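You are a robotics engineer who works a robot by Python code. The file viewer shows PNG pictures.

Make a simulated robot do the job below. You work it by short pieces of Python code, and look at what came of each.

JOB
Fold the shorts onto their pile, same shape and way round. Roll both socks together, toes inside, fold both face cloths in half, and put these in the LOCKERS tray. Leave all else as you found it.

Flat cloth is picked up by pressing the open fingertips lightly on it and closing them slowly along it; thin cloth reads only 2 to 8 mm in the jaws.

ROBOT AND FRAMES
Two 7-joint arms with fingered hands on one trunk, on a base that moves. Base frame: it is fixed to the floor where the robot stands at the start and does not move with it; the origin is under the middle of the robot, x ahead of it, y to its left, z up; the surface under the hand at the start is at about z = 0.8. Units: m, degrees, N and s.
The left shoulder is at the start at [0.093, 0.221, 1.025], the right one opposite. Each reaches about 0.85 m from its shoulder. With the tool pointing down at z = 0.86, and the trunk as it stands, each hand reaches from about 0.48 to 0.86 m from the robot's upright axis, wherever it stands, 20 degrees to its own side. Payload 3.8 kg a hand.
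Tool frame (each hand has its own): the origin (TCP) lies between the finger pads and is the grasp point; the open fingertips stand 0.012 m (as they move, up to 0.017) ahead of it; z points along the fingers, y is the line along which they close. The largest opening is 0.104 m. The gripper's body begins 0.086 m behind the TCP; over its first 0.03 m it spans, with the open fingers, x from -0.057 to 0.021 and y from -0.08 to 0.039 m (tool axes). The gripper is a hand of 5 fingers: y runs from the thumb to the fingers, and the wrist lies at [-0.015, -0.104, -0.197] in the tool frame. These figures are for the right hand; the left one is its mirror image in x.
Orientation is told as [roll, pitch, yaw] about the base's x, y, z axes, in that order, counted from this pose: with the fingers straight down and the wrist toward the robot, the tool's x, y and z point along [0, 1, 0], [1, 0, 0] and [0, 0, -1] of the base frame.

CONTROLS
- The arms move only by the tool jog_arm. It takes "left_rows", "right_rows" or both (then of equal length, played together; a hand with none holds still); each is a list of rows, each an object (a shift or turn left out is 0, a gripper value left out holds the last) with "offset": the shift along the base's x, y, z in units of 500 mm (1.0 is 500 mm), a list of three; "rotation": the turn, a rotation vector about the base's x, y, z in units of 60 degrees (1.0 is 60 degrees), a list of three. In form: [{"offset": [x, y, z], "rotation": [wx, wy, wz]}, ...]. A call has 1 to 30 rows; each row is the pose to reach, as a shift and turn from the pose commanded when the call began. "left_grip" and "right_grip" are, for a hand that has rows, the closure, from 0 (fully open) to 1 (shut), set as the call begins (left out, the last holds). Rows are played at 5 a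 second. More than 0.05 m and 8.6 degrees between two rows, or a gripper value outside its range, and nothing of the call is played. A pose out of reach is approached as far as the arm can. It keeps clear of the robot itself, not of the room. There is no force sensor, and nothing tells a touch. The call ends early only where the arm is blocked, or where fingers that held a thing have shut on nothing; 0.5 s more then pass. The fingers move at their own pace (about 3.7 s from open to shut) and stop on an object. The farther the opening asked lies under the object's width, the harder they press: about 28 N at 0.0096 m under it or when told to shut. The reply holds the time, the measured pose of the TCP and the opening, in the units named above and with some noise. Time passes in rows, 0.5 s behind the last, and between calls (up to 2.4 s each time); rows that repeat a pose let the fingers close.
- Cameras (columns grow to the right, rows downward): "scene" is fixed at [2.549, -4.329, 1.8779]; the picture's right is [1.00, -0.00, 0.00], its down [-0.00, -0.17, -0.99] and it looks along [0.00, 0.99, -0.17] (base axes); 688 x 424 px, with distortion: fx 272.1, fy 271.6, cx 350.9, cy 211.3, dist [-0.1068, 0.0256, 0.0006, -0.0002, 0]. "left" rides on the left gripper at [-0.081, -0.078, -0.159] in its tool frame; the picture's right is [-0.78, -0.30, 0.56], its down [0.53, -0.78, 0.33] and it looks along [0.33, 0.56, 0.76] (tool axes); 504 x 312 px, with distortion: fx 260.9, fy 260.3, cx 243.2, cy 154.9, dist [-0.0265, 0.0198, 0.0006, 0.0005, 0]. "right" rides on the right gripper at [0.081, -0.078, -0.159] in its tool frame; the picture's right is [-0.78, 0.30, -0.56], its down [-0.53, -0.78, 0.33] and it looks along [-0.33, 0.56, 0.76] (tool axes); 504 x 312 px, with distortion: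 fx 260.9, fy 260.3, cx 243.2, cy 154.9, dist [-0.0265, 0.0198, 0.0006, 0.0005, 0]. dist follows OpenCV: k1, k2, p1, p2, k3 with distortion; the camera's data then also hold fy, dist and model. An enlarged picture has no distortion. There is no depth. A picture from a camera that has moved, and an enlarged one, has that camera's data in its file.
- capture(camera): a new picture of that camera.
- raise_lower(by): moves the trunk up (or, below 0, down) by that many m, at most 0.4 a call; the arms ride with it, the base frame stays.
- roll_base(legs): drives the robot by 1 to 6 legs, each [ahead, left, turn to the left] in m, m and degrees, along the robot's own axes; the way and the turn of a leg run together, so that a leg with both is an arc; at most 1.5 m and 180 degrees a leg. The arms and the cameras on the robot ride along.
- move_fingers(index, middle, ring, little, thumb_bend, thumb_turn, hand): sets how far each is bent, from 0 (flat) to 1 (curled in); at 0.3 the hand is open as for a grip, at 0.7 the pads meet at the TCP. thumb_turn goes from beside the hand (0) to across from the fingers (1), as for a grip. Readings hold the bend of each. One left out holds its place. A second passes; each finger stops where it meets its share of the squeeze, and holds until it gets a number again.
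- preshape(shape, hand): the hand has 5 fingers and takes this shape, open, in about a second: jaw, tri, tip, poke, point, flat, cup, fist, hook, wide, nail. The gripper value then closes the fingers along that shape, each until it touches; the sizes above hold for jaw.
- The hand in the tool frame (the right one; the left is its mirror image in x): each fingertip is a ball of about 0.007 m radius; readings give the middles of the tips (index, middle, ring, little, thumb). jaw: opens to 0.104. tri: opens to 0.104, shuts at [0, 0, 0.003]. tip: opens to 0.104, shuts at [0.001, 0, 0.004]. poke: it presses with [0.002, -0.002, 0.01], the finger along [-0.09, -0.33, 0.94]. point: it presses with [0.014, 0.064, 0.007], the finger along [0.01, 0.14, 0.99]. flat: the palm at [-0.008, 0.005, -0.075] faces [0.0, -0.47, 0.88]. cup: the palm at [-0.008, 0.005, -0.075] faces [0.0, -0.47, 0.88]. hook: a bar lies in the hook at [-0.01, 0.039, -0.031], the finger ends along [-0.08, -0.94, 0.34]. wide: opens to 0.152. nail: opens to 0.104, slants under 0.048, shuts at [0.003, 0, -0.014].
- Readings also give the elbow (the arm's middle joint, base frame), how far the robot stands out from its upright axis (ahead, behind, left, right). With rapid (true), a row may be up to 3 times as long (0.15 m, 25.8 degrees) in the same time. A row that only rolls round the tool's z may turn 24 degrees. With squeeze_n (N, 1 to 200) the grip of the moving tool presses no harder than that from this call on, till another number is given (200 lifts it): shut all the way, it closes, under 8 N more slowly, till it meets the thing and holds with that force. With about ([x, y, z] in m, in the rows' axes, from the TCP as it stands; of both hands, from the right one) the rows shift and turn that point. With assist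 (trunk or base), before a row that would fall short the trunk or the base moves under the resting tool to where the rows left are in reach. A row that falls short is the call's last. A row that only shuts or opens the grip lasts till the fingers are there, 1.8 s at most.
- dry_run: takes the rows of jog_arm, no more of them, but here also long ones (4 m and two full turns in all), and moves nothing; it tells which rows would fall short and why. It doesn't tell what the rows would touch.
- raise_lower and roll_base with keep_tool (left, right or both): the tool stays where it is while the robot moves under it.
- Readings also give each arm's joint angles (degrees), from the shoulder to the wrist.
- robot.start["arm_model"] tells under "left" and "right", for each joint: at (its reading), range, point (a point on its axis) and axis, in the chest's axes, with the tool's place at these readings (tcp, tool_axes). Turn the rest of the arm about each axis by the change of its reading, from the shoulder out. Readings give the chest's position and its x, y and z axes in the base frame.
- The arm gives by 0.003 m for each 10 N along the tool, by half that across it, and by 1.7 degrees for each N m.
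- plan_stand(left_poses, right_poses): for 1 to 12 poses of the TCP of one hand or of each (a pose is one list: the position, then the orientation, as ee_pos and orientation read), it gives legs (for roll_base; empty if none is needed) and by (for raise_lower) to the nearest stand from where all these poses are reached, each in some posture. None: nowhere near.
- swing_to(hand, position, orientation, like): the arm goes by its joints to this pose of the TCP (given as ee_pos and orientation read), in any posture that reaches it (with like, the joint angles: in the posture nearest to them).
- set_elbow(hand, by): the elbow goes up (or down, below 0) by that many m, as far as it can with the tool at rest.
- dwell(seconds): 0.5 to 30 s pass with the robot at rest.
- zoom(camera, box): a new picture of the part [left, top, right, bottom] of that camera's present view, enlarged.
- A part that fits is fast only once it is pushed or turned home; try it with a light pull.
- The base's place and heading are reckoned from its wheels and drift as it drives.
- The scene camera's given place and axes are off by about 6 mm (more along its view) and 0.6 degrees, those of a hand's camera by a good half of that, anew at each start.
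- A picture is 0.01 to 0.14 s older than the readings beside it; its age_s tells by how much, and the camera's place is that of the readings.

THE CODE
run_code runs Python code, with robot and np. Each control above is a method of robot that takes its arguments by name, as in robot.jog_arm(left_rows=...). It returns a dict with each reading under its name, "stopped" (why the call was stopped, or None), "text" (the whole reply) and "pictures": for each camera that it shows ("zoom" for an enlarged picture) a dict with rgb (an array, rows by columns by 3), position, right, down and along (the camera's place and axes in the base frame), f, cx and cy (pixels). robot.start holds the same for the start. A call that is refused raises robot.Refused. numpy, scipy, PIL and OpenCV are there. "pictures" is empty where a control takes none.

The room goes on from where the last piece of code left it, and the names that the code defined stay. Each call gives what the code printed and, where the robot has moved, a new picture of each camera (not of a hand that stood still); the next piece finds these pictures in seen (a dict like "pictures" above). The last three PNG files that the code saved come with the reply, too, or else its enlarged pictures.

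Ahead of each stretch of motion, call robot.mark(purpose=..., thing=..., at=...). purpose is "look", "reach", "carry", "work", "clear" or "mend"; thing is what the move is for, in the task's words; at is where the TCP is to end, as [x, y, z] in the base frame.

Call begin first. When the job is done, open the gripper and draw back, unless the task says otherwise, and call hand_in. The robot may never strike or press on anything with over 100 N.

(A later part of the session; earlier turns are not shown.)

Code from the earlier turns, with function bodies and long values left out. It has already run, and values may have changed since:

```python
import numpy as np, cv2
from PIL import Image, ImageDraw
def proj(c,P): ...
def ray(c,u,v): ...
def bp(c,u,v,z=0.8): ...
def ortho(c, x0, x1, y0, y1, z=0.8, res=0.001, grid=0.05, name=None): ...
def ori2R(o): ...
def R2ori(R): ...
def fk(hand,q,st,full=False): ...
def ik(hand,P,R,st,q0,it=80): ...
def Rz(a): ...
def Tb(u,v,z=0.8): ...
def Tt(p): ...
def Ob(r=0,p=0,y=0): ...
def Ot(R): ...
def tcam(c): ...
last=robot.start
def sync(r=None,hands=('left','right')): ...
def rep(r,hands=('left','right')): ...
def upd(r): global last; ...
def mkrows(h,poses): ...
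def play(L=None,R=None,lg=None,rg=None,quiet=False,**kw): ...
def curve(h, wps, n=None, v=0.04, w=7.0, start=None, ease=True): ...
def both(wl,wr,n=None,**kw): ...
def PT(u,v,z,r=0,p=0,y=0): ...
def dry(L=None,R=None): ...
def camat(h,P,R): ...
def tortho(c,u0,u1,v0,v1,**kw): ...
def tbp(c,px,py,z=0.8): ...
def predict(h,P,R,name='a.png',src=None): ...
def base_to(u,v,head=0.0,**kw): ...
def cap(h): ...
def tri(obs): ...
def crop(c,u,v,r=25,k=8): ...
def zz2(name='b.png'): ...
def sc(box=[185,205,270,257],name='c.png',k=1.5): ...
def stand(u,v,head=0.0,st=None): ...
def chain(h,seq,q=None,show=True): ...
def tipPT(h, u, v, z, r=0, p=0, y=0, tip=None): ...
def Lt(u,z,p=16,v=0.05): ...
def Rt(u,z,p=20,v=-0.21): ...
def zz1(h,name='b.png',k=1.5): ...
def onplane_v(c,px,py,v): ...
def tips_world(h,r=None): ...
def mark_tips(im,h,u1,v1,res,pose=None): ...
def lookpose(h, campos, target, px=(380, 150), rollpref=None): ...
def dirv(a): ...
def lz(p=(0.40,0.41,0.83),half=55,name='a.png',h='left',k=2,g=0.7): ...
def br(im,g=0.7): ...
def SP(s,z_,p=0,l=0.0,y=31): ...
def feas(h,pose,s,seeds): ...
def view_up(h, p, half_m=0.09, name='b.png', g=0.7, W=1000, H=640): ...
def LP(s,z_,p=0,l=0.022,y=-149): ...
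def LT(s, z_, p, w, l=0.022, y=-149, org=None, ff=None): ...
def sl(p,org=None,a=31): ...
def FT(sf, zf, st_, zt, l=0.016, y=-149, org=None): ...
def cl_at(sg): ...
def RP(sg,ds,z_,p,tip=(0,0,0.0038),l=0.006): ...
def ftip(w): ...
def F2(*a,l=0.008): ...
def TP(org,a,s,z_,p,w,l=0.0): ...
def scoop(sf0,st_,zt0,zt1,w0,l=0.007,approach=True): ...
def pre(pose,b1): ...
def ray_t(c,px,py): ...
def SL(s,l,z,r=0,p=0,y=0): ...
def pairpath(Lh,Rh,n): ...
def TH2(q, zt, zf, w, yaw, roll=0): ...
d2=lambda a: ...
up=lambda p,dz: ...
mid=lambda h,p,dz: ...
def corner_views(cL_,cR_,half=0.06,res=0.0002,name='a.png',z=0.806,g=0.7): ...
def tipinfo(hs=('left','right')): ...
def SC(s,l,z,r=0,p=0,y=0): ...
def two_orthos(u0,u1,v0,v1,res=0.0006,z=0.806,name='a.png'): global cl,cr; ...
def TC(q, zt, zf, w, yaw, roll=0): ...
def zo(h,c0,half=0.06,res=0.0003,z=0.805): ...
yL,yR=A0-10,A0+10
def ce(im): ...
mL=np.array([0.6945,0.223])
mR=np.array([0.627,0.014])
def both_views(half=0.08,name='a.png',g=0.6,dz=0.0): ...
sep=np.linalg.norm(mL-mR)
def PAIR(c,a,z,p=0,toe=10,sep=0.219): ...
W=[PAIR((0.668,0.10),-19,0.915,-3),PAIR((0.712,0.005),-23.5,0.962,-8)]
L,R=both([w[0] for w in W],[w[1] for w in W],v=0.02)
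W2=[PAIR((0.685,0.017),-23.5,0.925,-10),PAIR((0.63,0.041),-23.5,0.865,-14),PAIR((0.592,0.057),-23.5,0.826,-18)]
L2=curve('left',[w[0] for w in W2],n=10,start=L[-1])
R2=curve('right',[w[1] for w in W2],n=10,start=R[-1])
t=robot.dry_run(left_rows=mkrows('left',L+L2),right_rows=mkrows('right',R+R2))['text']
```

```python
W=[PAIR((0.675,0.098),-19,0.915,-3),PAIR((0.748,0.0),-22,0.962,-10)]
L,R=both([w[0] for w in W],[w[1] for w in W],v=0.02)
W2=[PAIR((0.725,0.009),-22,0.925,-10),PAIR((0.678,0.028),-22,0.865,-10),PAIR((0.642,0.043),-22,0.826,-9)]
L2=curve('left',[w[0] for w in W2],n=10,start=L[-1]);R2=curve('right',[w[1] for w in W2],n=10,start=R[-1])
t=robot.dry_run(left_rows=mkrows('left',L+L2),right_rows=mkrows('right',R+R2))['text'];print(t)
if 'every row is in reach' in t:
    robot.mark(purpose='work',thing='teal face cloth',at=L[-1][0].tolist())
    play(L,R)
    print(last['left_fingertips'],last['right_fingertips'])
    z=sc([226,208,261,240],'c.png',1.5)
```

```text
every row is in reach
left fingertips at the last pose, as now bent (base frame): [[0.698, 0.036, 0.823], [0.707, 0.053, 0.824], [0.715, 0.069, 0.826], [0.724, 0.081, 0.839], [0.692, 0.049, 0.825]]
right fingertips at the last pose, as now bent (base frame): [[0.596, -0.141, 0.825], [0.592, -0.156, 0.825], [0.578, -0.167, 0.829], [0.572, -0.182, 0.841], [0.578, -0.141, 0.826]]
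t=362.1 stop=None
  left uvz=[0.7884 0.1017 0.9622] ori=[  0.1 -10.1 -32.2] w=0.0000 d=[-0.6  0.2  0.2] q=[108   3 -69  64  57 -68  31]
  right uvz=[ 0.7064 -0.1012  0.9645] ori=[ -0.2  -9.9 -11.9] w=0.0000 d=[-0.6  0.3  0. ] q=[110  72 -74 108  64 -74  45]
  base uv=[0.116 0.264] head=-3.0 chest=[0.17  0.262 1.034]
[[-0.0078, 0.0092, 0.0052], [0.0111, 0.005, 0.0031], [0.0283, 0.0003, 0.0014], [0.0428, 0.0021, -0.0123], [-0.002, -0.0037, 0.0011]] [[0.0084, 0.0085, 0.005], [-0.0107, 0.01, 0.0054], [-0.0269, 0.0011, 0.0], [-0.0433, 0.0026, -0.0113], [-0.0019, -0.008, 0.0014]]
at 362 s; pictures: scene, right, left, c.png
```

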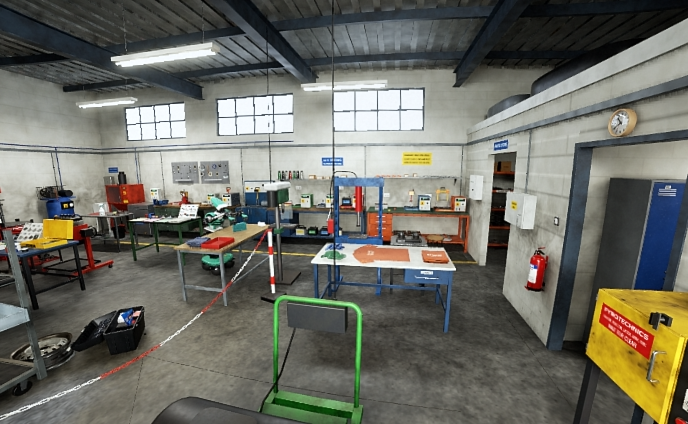

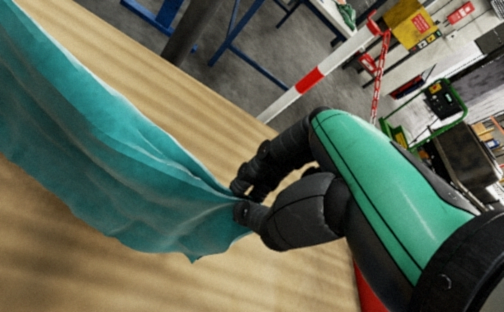

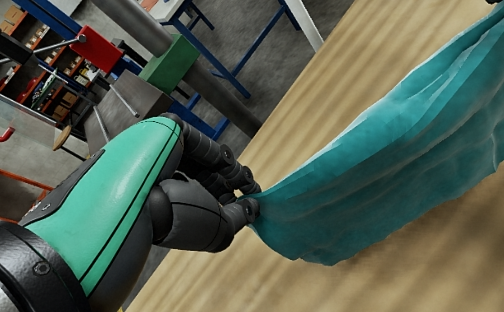

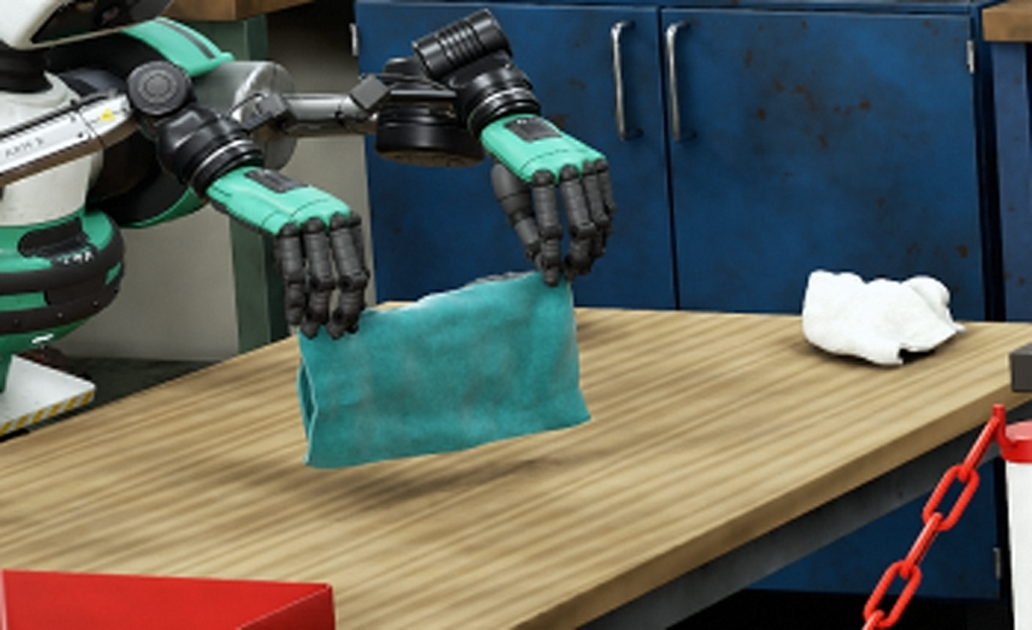

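```python
robot.mark(purpose='work',thing='teal face cloth',at=W2[-1][0][0].tolist())
L2=curve('left',[w[0] for w in W2],n=13);R2=curve('right',[w[1] for w in W2],n=13)
play(L2,R2)
z=sc([222,213,257,240],'c.png',1.5)
two_orthos(0.54,0.88,-0.17,0.23,z=0.81)
```

```text
t=365.3 stop=None
  left uvz=[0.6825 0.1449 0.8264] ori=[ -0.1  -9.1 -32. ] w=0.0000 d=[-0.5  0.4  0.4] q=[ 93  22 -78 102  43 -69  53]
  right uvz=[ 0.5998 -0.0574  0.8288] ori=[ -0.1  -9.  -12. ] w=0.0000 d=[-1.2  1.1  0.3] q=[ 95  89 -81 137  46 -65  67]
  base uv=[0.116 0.264] head=-3.0 chest=[0.17  0.262 1.035]
at 365 s; pictures: scene, right, left, c.png, a.png
```

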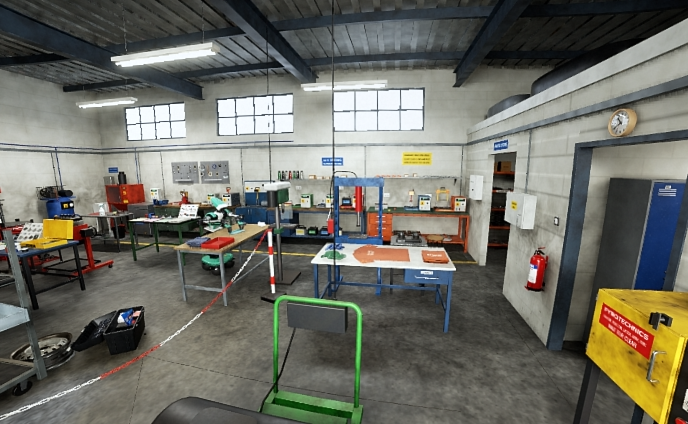

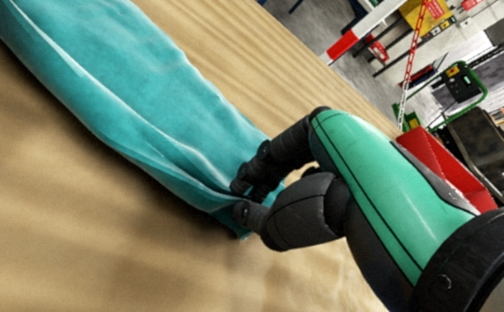

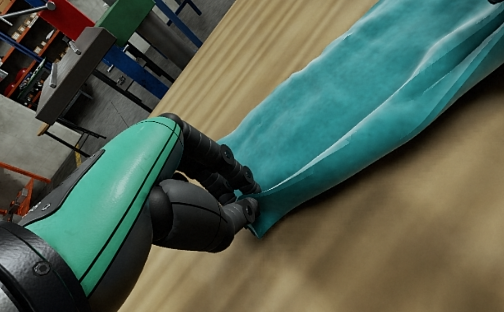

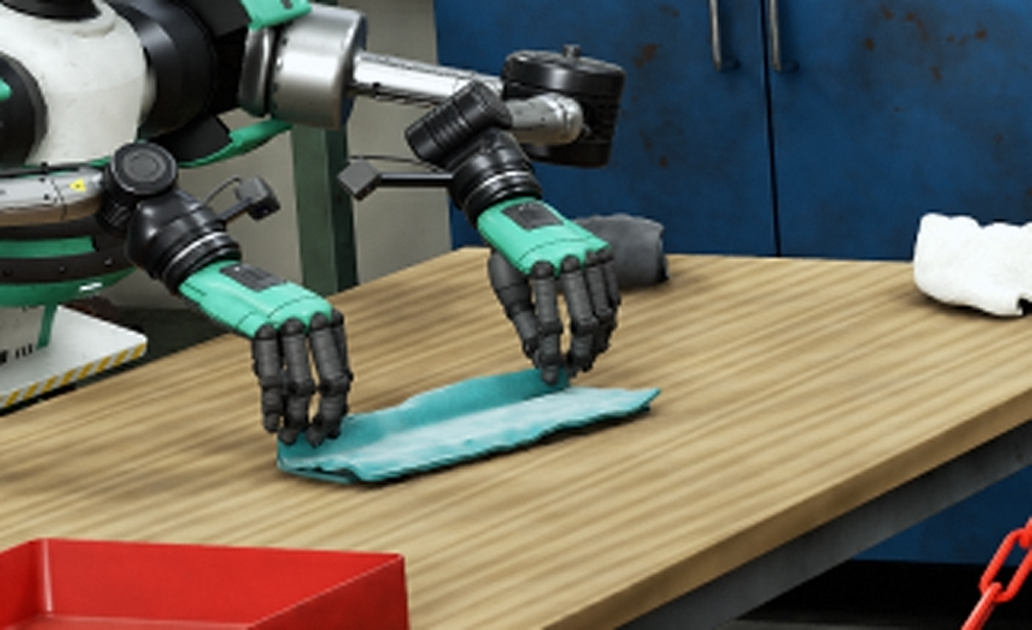

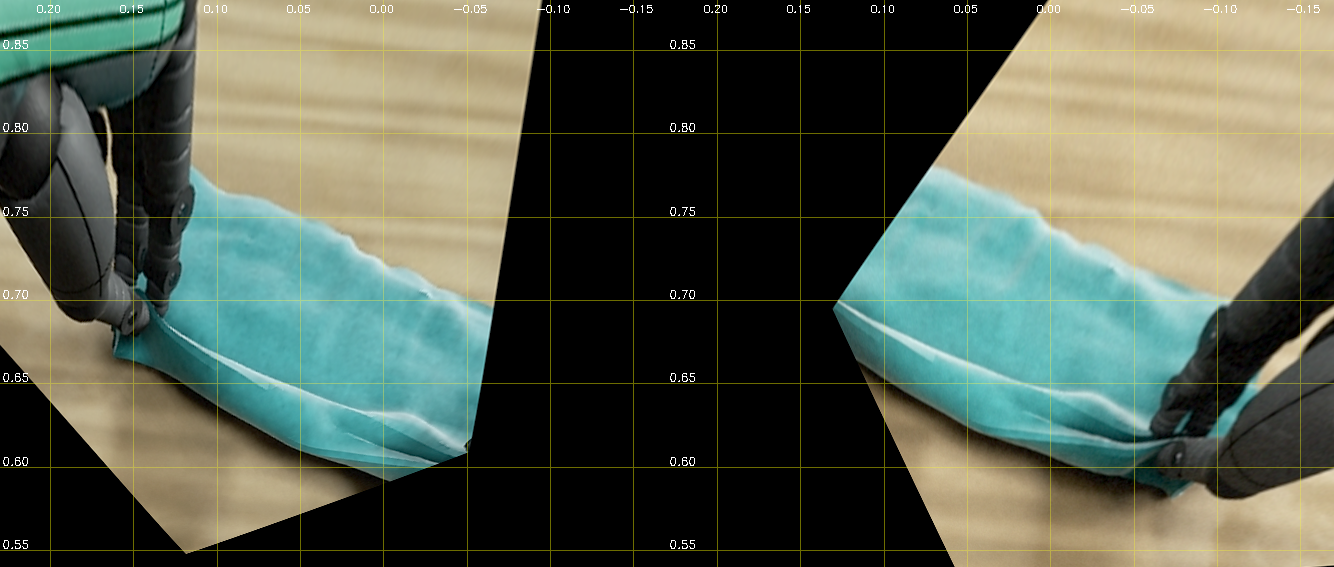

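```python
robot.mark(purpose='clear',thing='teal face cloth',at=Tb(0.67,0.36,0.96).tolist())
Wa=[PAIR((0.638,0.045),-22,0.826,-8),PAIR((0.632,0.047),-22,0.832,-6)]
L,R=both([w[0] for w in Wa],[w[1] for w in Wa],n=5,ease=False)
L+=curve('left',[PT(0.668,0.16,0.88,0,-4,-30),PT(0.67,0.26,0.94,0,0,-18),PT(0.68,0.38,0.96,0,0,-5)],n=11,start=L[-1])
R+=curve('right',[PT(0.592,-0.055,0.88,0,-2,-8),PT(0.60,-0.04,0.93,0,3,5),PT(0.61,-0.02,0.955,0,4,14)],n=11,start=R[-1])
t=robot.dry_run(left_rows=mkrows('left',L),right_rows=mkrows('right',R))['text'];print(t)
if 'every row is in reach' in t:
    g=1-0.046/0.104
    play(L,R,lg=g,rg=g)
    z=sc([222,213,267,240],'c.png',1.7)
    cr=cap('right');tortho(cr,0.54,0.85,-0.17,0.23,z=0.81,res=0.0006,name='a.png')
    wv1=view_up('left',(0.87,0.56,0.83),0.15,'b.png',g=1.2)
```

```text
every row is in reach
left fingertips at the last pose, as now bent (base frame): [[0.734, 0.272, 0.955], [0.733, 0.292, 0.957], [0.732, 0.309, 0.959], [0.737, 0.324, 0.972], [0.722, 0.281, 0.959]]
right fingertips at the last pose, as now bent (base frame): [[0.608, -0.095, 0.95], [0.611, -0.114, 0.95], [0.604, -0.131, 0.955], [0.609, -0.146, 0.967], [0.592, -0.107, 0.954]]
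t=369.0 stop=None
  left uvz=[0.6797 0.3806 0.9608] ori=[-0.1  0.1 -5.1] w=0.0467 d=[-0.3  0.6  0.8] q=[103  49 -62 114  65 -95  55]
  right uvz=[ 0.6095 -0.0196  0.956 ] ori=[-0.1  4.  13.9] w=0.0460 d=[-0.5  0.4  1. ] q=[111  75 -70 118  87 -81  27]
  base uv=[0.116 0.264] head=-3.0 chest=[0.17  0.262 1.035]
at 369 s; pictures: scene, right, left, c.png, a.png, b.png
```

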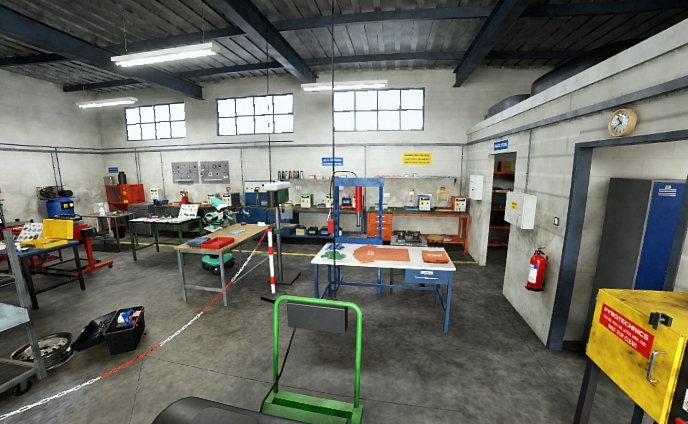

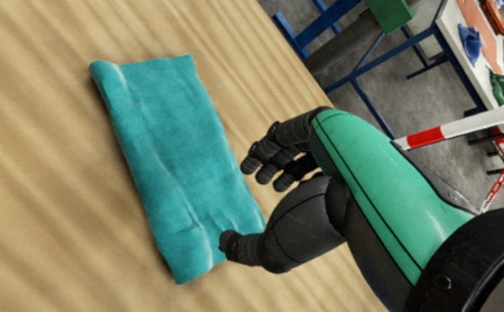

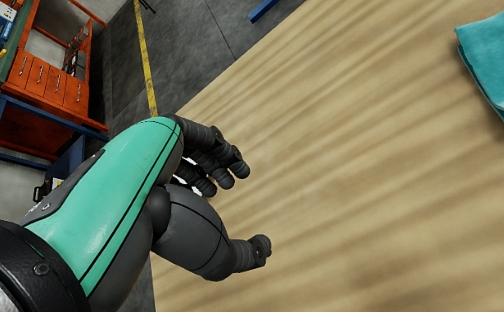

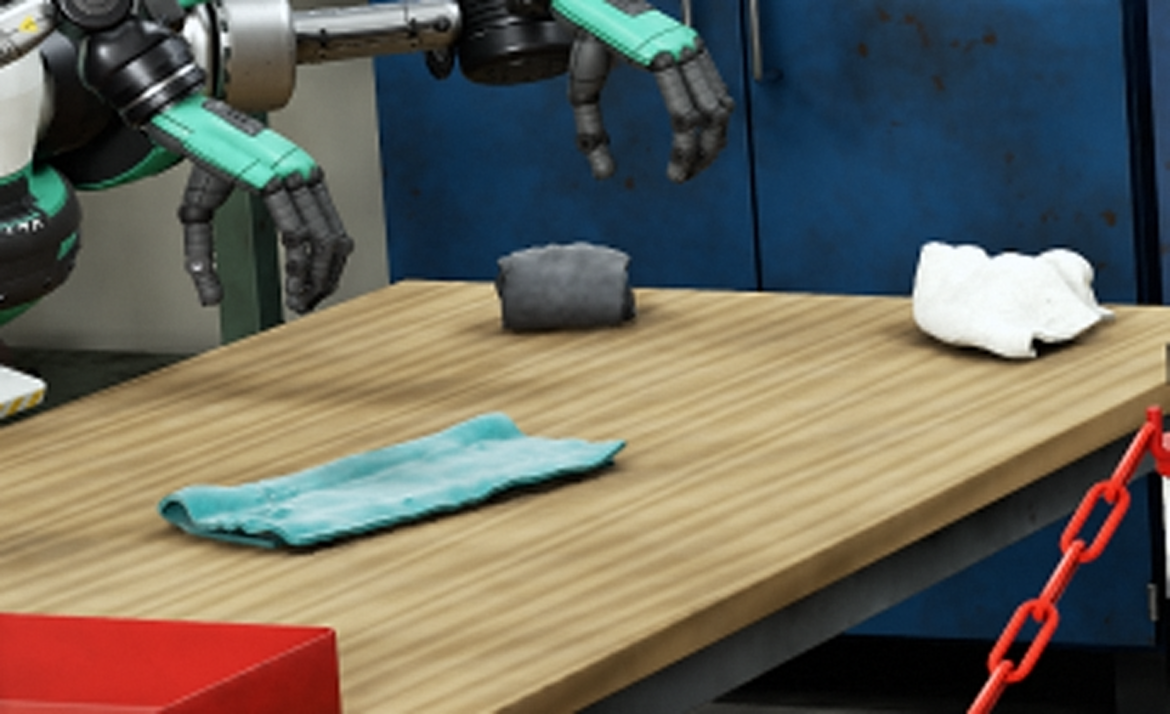

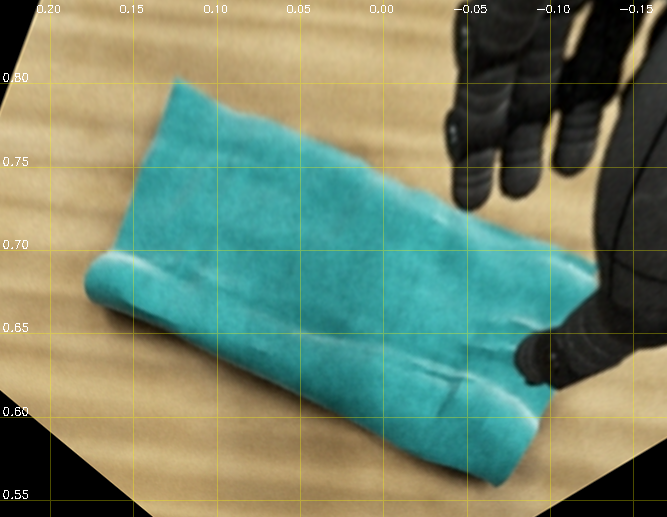

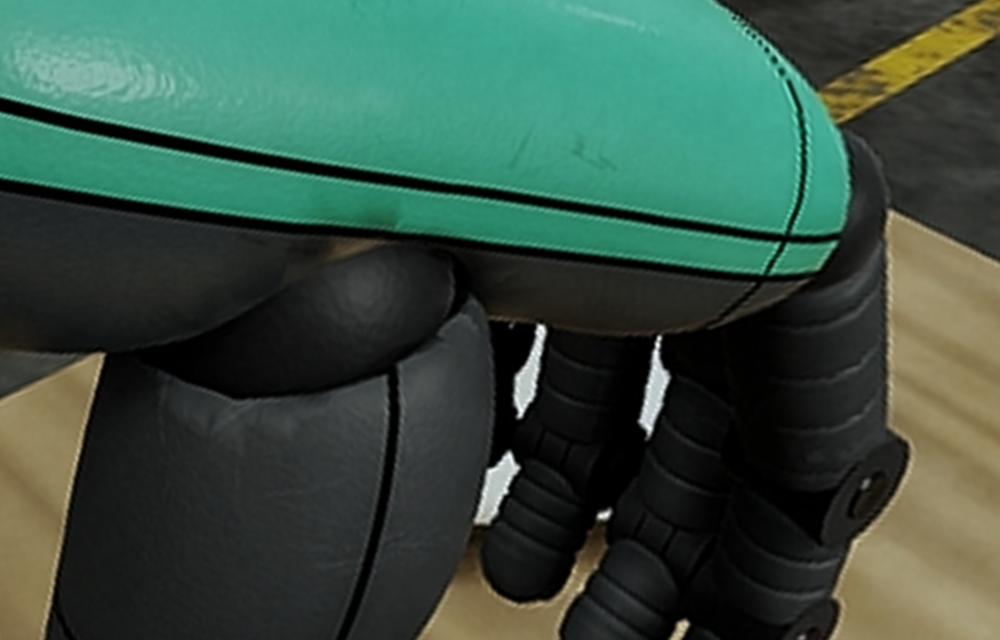

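```python
robot.mark(purpose='reach',thing='white face cloth',at=Tb(0.80,0.58,0.83).tolist())
L=curve('left',[PT(0.71,0.50,0.96,0,0,-8),PT(0.745,0.595,0.95,0,0,-10)],v=0.03)
play(L)
wv1=view_up('left',(0.87,0.56,0.83),0.14,'b.png',g=1.4,W=1100,H=800)
wc1=cap('left')
tortho(wv1,0.74,1.02,0.42,0.72,z=0.805,res=0.0004,name='a.png')
z=sc([250,215,268,230],'c.png',1.7);wz=z
```

```text
t=371.3 stop=None
  left uvz=[0.7443 0.5955 0.9502] ori=[  0.1   0.  -10. ] w=0.0467 d=[-0.7  0.5  0.2] q=[ 95  69 -55  94  77 -79  16]
  base uv=[0.116 0.264] head=-3.0 chest=[0.17  0.261 1.035]
at 371 s; pictures: scene, left, b.png, a.png, c.png
```

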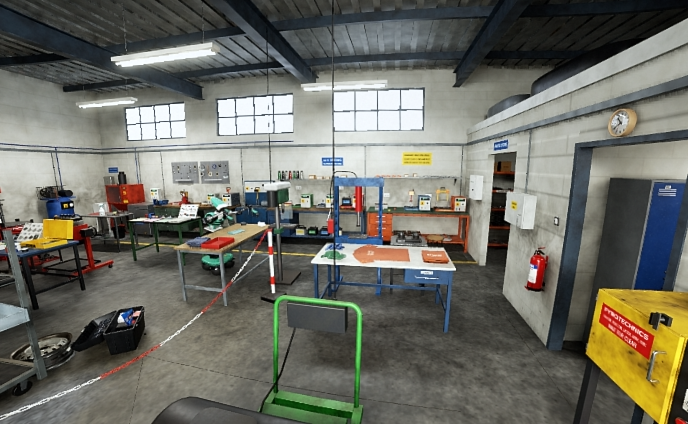

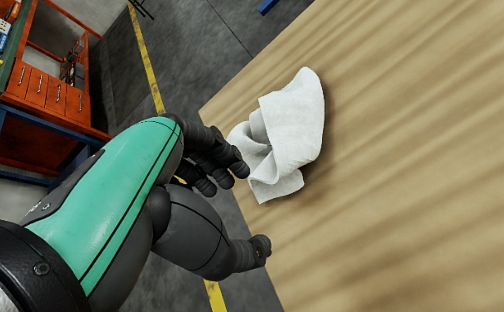

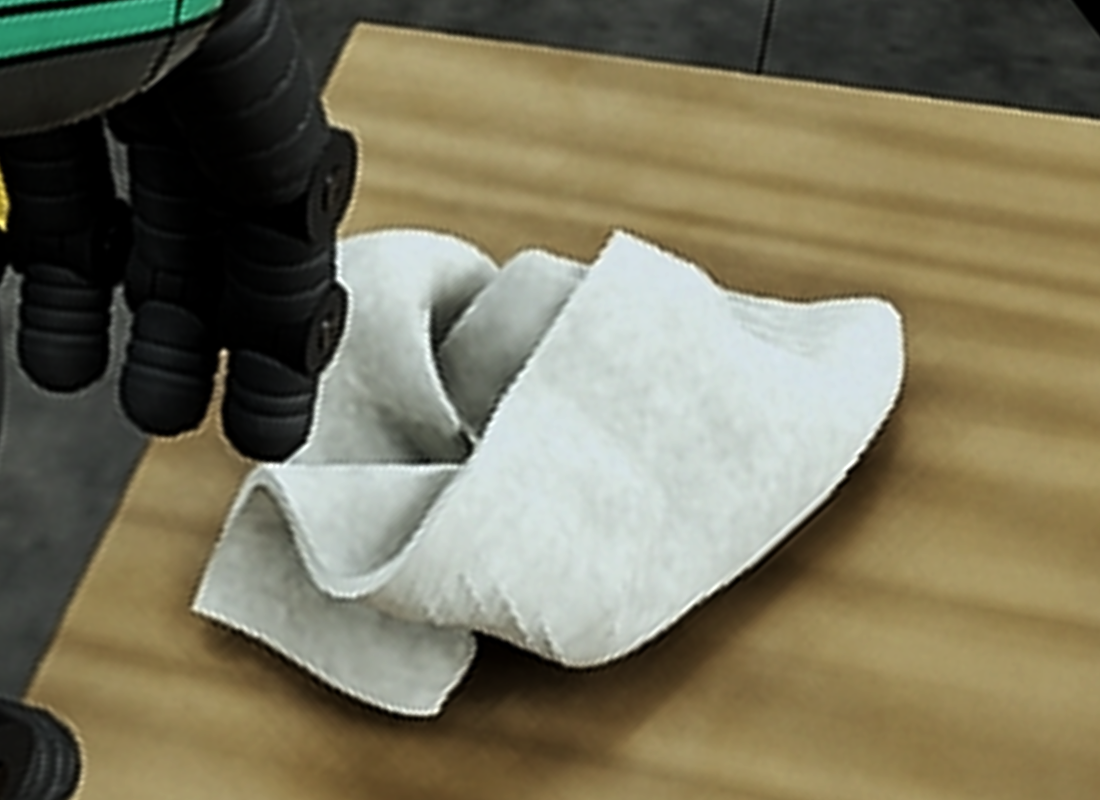

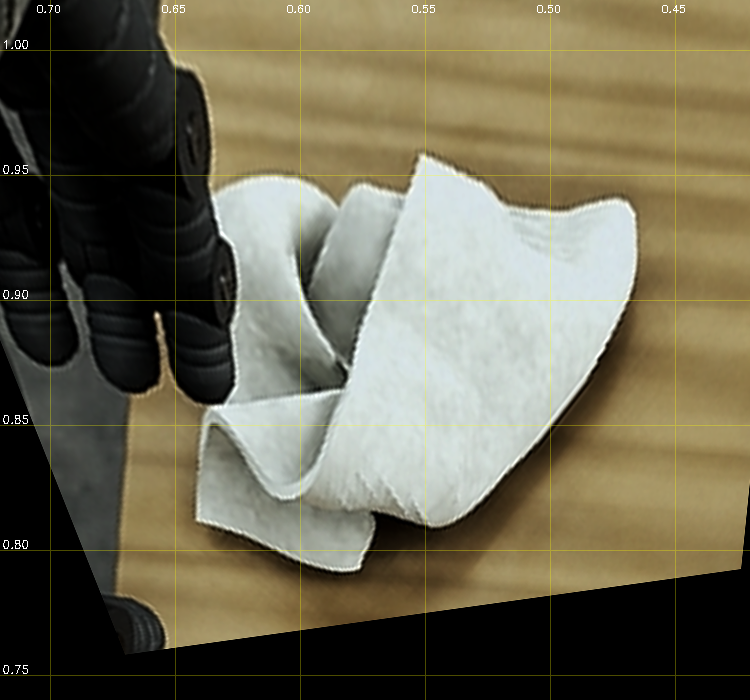

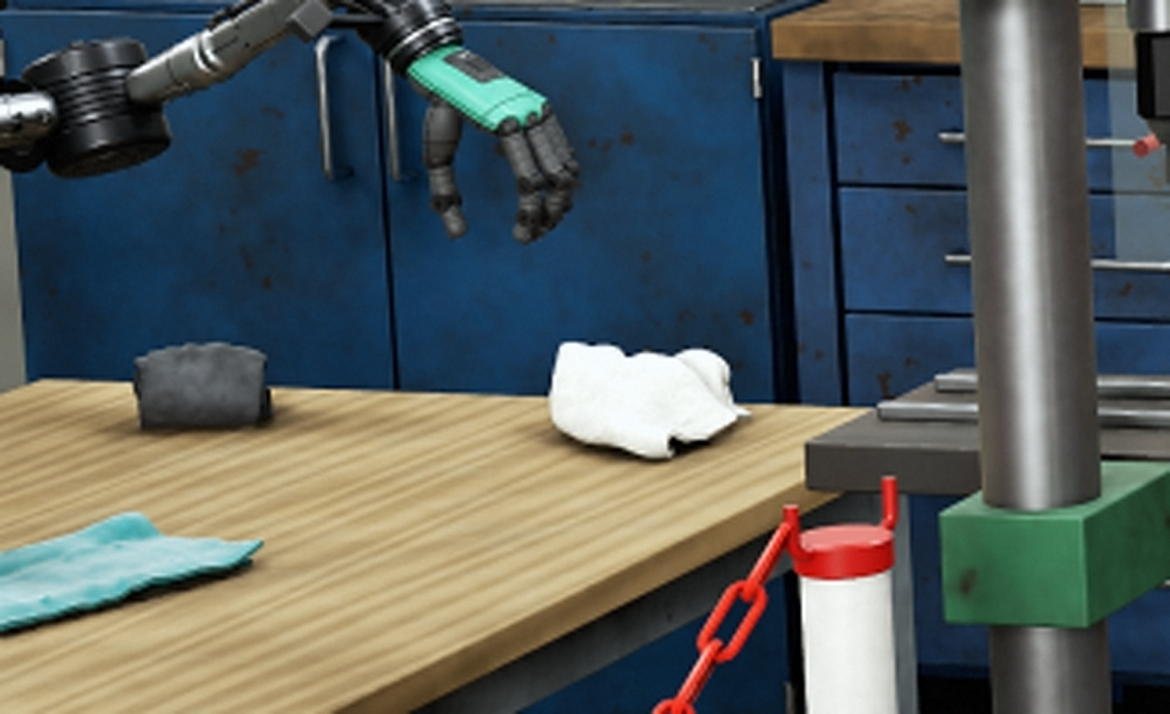

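```python
L,R=both([PT(0.755,0.645,0.89,0,-4,-15)],[PT(0.615,0.14,0.985,0,2,36),PT(0.63,0.27,0.99,0,0,55)],v=0.035)
t=robot.dry_run(left_rows=mkrows('left',L),right_rows=mkrows('right',R))['text'];print(t)
if 'every row is in reach' in t:
    play(L,R)
    wv2=view_up('left',(0.83,0.60,0.835),0.09,'b.png',g=1.4,W=1000,H=800)
    wv3=view_up('right',(0.84,0.59,0.835),0.13,'c.png',g=1.6,W=1000,H=700)
```

```text
every row is in reach
left fingertips at the last pose, as now bent (base frame): [[0.862, 0.517, 0.889], [0.869, 0.532, 0.889], [0.875, 0.548, 0.893], [0.883, 0.56, 0.906], [0.809, 0.546, 0.885]]
right fingertips at the last pose, as now bent (base frame): [[0.677, 0.206, 0.986], [0.689, 0.195, 0.986], [0.701, 0.184, 0.99], [0.714, 0.175, 1.002], [0.639, 0.158, 0.987]]
t=373.9 stop=None
  left uvz=[0.7543 0.6456 0.8902] ori=[ -0.1  -3.9 -15. ] w=0.0467 d=[-0.7  0.6  0.2] q=[ 85  76 -55  91  84 -63   1]
  right uvz=[0.6293 0.2707 0.9901] ori=[-0.   0.1 54.9] w=0.0460 d=[-0.7  0.7  0.1] q=[113  30 -70 101  90 -76  15]
  base uv=[0.116 0.264] head=-3.0 chest=[0.17  0.261 1.035]
at 374 s; pictures: scene, right, left, b.png, c.png
```

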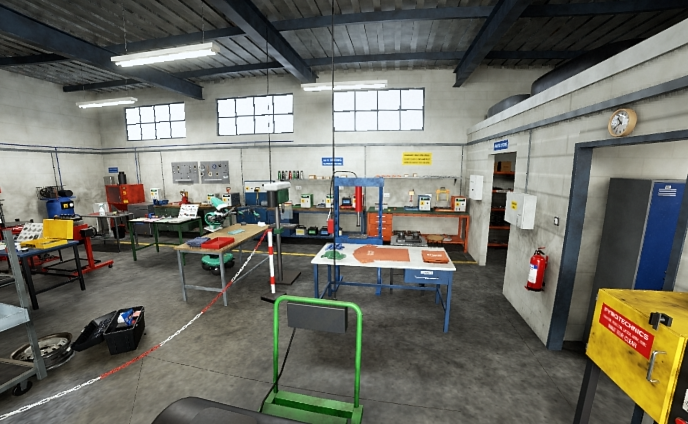

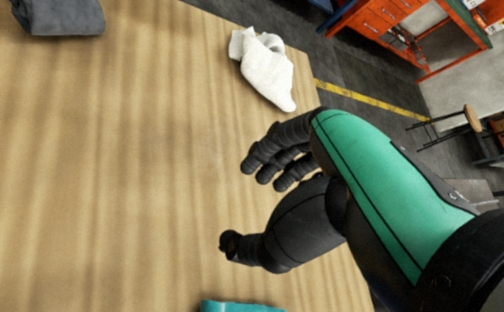

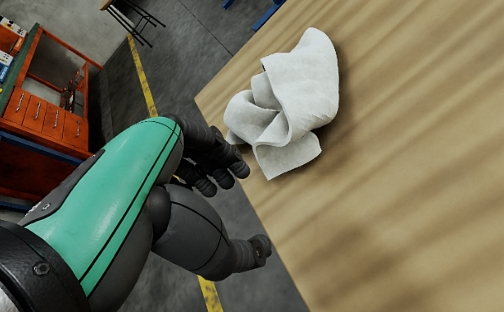

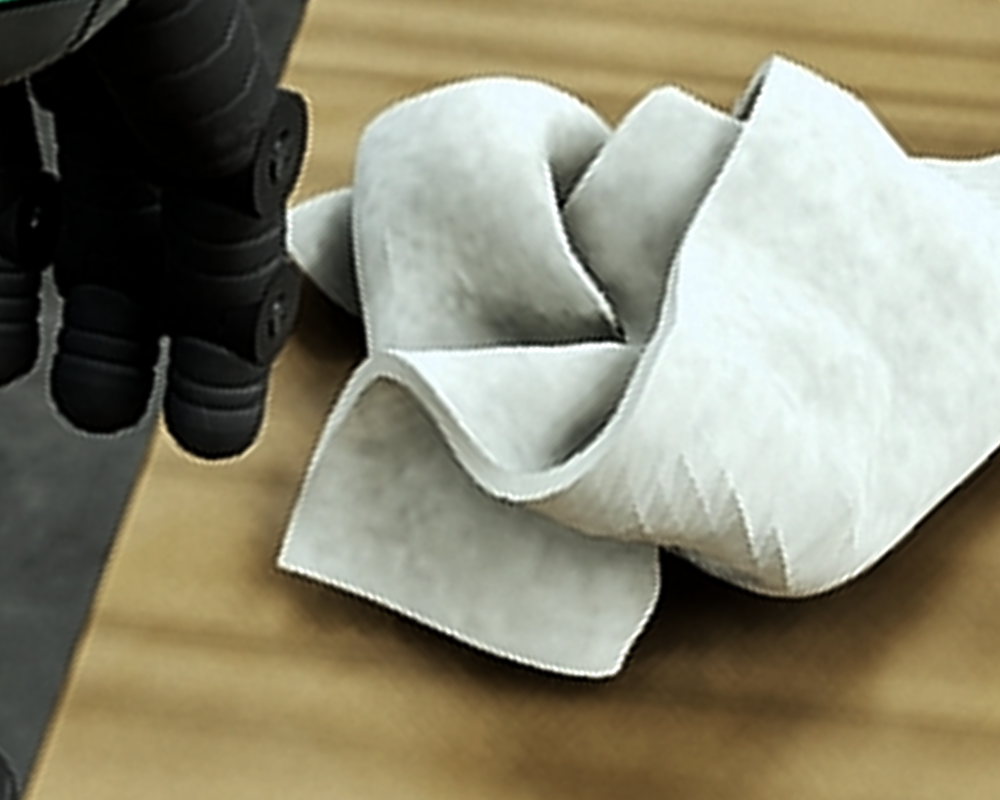

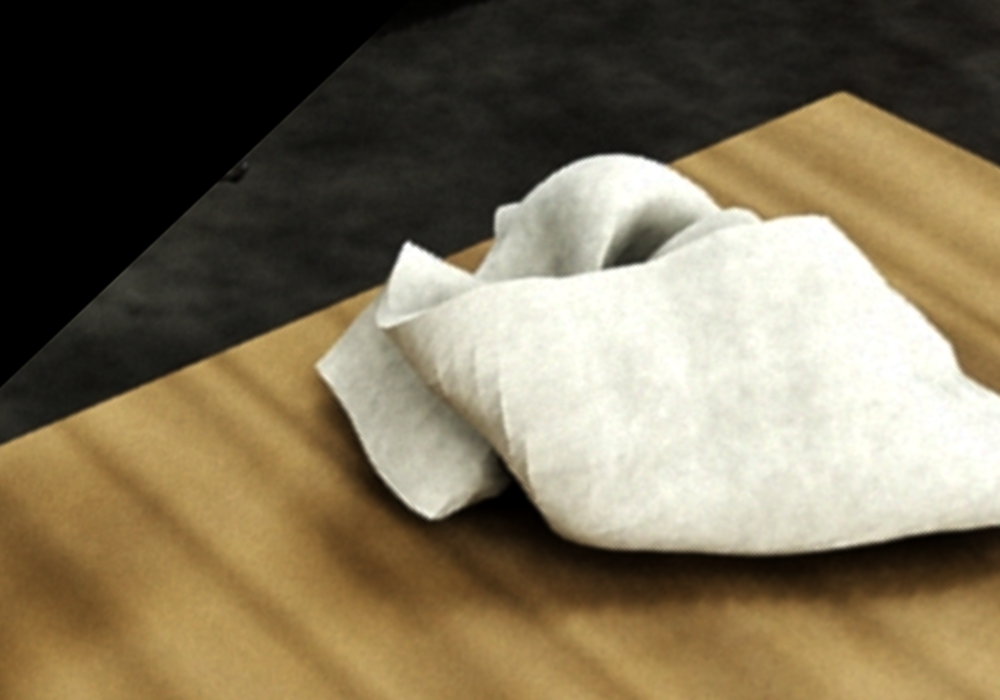

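```python
pts={'W2':[(wv1,194,609),(wv2,278,567),(wv3,317,366)],
'foldB':[(wv1,435,713),(wv2,618,675),(wv3,432,519)],
'ridge':[(wv1,262,467),(wv2,382,355),(wv3,409,241)],
'Sdip':[(wv1,345,596),(wv2,515,499),(wv3,384,327)],
'W1':[(wv1,618,231),(wv2,775,56),(wv3,822,216)],
'W3':[(wv2,285,222),(wv3,497,208)]}
for k,o in pts.items():
    print(k,'all',tri(o),'\n    left only',tri(o[:2])[0] if len(o)>2 else '')
```

```text
W2 all (array([0.8096, 0.6375, 0.8157]), [array([  2.5, -12.1]), array([ 10. , -19.8]), array([-19.8,  15.5])]) 
    left only [0.8109 0.6403 0.8073]
foldB all (array([0.7955, 0.576 , 0.8064]), [array([  4.5, -12.9]), array([  7.1, -19.3]), array([-21.5,  16.2])]) 
    left only [0.794  0.577  0.8023]
ridge all (array([0.8272, 0.6186, 0.8546]), [array([  4.2, -15.3]), array([  7.5, -23.1]), array([-21. ,  20.7])]) 
    left only [0.826  0.62   0.8501]
Sdip all (array([0.7973, 0.5938, 0.854 ]), [array([ -1.1, -16.5]), array([ 14.3, -21.8]), array([-20.8,  19.8])]) 
    left only [0.7995 0.5956 0.8445]
W1 all (array([0.9097, 0.5474, 0.8581]), [array([  2.3, -14.6]), array([  4.3, -17.9]), array([-15.6,  23.5])]) 
    left only [0.908  0.5478 0.8547]
W3 all (array([0.8904, 0.6478, 0.8281]), [array([  1.7, -23.4]), array([-8.9, 14.3])]) 
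    left only
at 374 s; pictures: none, as the robot has not moved
```

```python
robot.mark(purpose='reach',thing='white face cloth',at=Tb(0.8135,0.617,0.826).tolist())
L=curve('left',[PT(0.802,0.668,0.872,-16,2,-14),PT(0.817,0.660,0.835,-25,5,-14)],v=0.018)
t=robot.dry_run(left_rows=mkrows('left',L+[PT(0.8135,0.617,0.826,-25,5,-14)]))['text'];print(t)
if 'every row is in reach' in t:
    play(L,lg=1-0.04/0.104)
    wv4=view_up('left',(0.82,0.63,0.825),0.07,'b.png',g=1.0,W=1000,H=800)
    wv5=view_up('right',(0.82,0.63,0.835),0.10,'c.png',g=1.0,W=1000,H=700)
    print(np.round([Tt(p) for p in tips_world('left')],3))
```

```text
every row is in reach
left fingertips at the last pose, as now bent (base frame): [[0.916, 0.48, 0.823], [0.921, 0.495, 0.816], [0.927, 0.511, 0.812], [0.937, 0.526, 0.818], [0.862, 0.509, 0.826]]
t=375.8 stop=None
  left uvz=[0.8167 0.6602 0.8358] ori=[-25.2   5.  -13.8] w=0.0391 d=[-0.3  0.2  0.8] q=[ 94  48 -54  34  98 -77 -21]
  base uv=[0.116 0.264] head=-3.0 chest=[0.17  0.262 1.035]
[[0.841 0.647 0.833]
 [0.844 0.662 0.826]
 [0.848 0.679 0.822]
 [0.855 0.695 0.827]
 [0.789 0.666 0.836]]
at 376 s; pictures: scene, left, b.png, c.png
```

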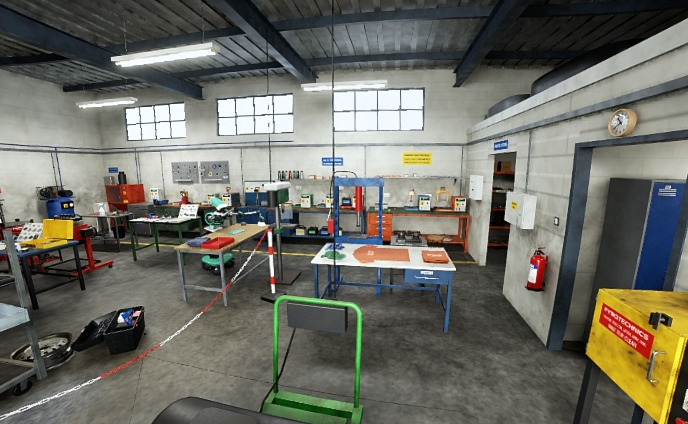

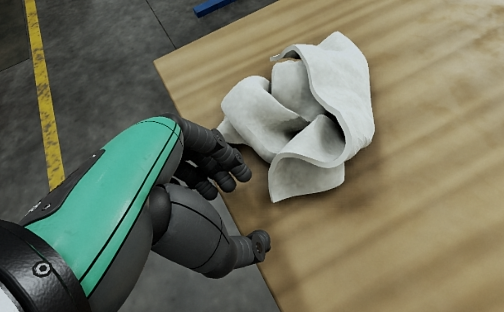

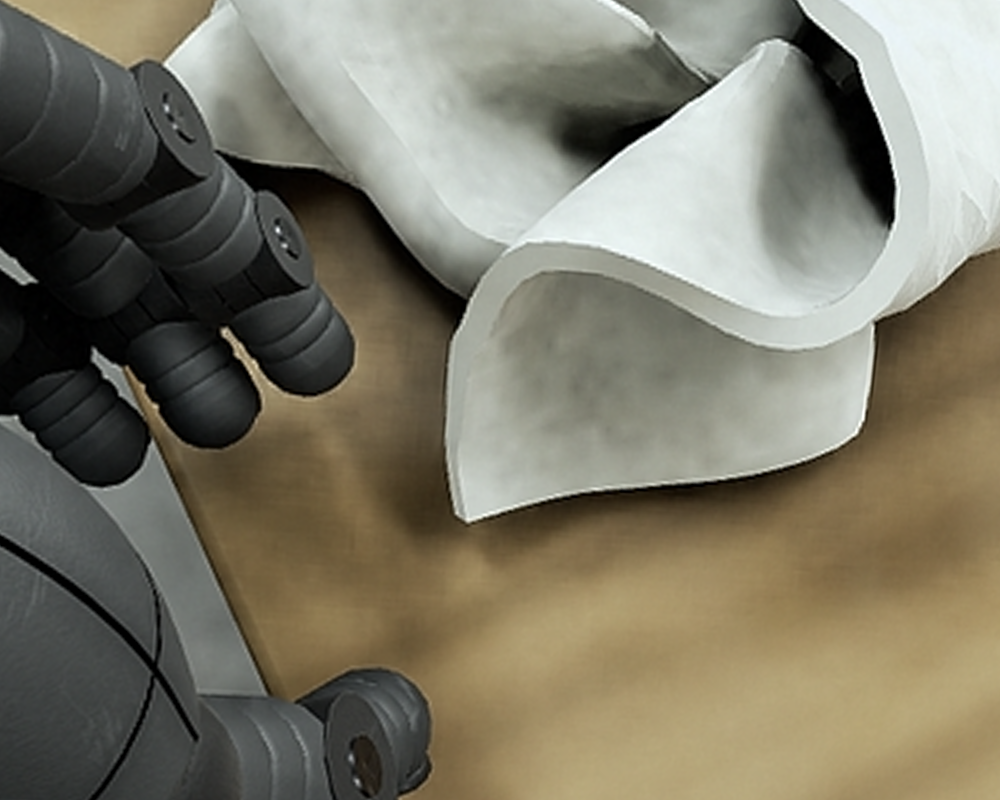

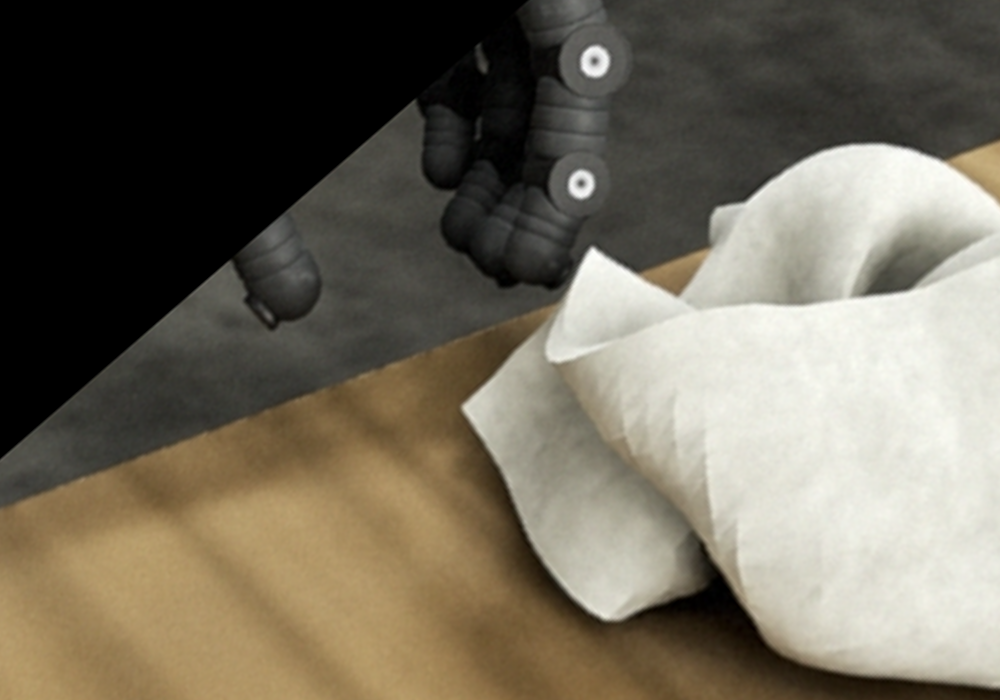

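```python
print('W2',tri([(wv1,194,609),(wv2,278,567),(wv4,464,520)]))
print('top',tri([(wv1,262,467),(wv2,382,355),(wv4,525,243)]))
print('Sdip',tri([(wv1,345,596),(wv2,515,499),(wv4,820,343)]))
print('foldB',tri([(wv1,435,713),(wv2,618,675),(wv4,858,432)]))
print('mid',tri([(wv2,312,455),(wv4,450,400)]))
pose=PT(0.8175,0.620,0.828,-25,5,-14)
im=wv4['rgb'].copy()
for t in list(last['left_fingertips'])+[[0,0,0.004]]:
    p=pose[0]+pose[1]@np.array(t);uv=proj(wv4,p);cv2.circle(im,(int(uv[0])-18,int(uv[1])),int(wv4['f']*0.007/np.linalg.norm(p-wv4['position'])),(255,0,0),2);print(np.round(Tt(p),3))
Image.fromarray(im).save('a.png')
```

```text
W2 (array([0.8124, 0.6408, 0.8053]), [array([ 1.3, -2.1]), array([0.3, 0. ]), array([0.2, 4.1])])
top (array([0.8287, 0.6207, 0.8472]), [array([ 2.2, -2.7]), array([-1.5, -0.2]), array([1.5, 5.4])])
Sdip (array([0.7987, 0.5954, 0.8457]), [array([-2.5, -2.7]), array([3.9, 3.6]), array([-0.6,  0. ])])
foldB (array([0.7962, 0.5776, 0.7974]), [array([0.5, 0.4]), array([-5. ,  3.3]), array([ 2.3, -6.1])])
mid (array([0.8249, 0.635 , 0.8228]), [array([-3. ,  2.6]), array([ 1.6, -4.9])])
[0.842 0.607 0.825]
[0.845 0.622 0.818]
[0.849 0.638 0.814]
[0.856 0.655 0.819]
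[0.79  0.625 0.828]
[0.817 0.618 0.824]
at 376 s; pictures: a.png
```

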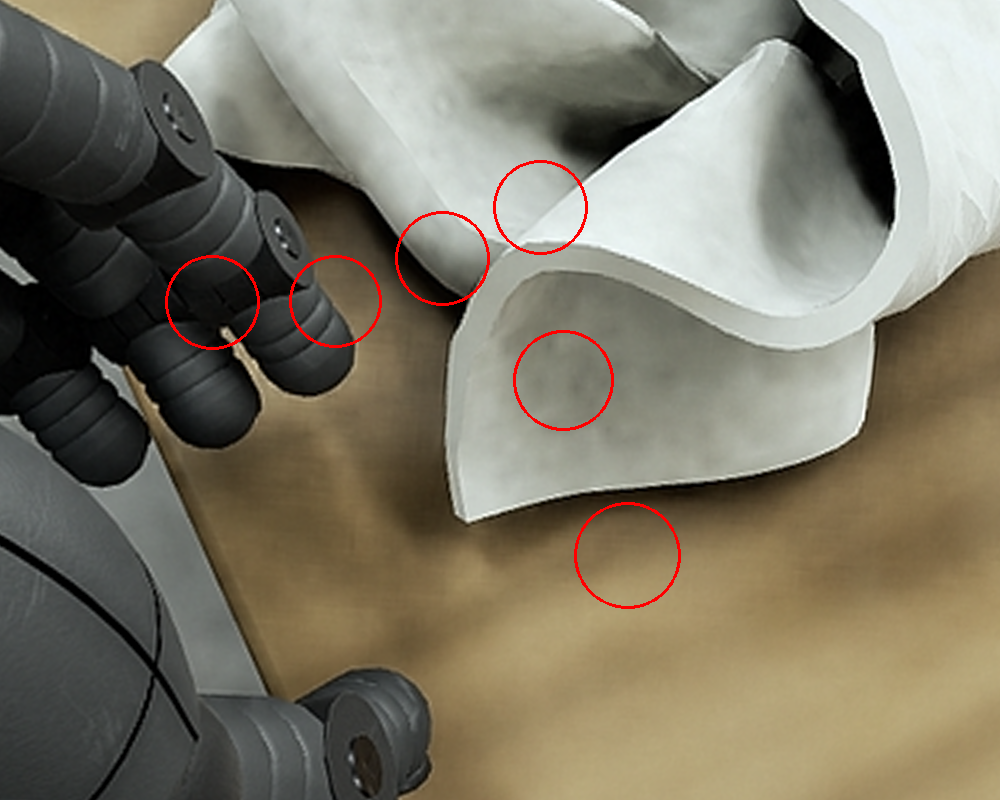

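```python
L=curve('left',[PT(0.821,0.640,0.830,-24,4,-14),PT(0.8185,0.6205,0.827,-23,3,-14)],n=5)
play(L,lg=1-0.031/0.104,quiet=True)
play([L[-1]],lg=1.0)
print(last['left_fingertips'])
view_up('left',(0.82,0.62,0.825),0.07,'b.png',g=1.0,W=1000,H=700)
view_up('right',(0.82,0.62,0.835),0.10,'c.png',g=1.0,W=1000,H=700);
```

```text
t=379.5 stop=None
  left uvz=[0.8178 0.6211 0.8274] ori=[-23.3   3.  -14.1] w=0.0000 d=[-0.7  0.6  0.4] q=[ 88  52 -54  51  98 -71 -12]
  base uv=[0.116 0.264] head=-3.0 chest=[0.17  0.262 1.035]
[[-0.0062, 0.0045, 0.0059], [0.0119, -0.0038, 0.0016], [0.0285, 0.0003, 0.0003], [0.0432, 0.0022, -0.0118], [0.0004, -0.0025, 0.0017]]
at 380 s; pictures: scene, left, b.png, c.png
```

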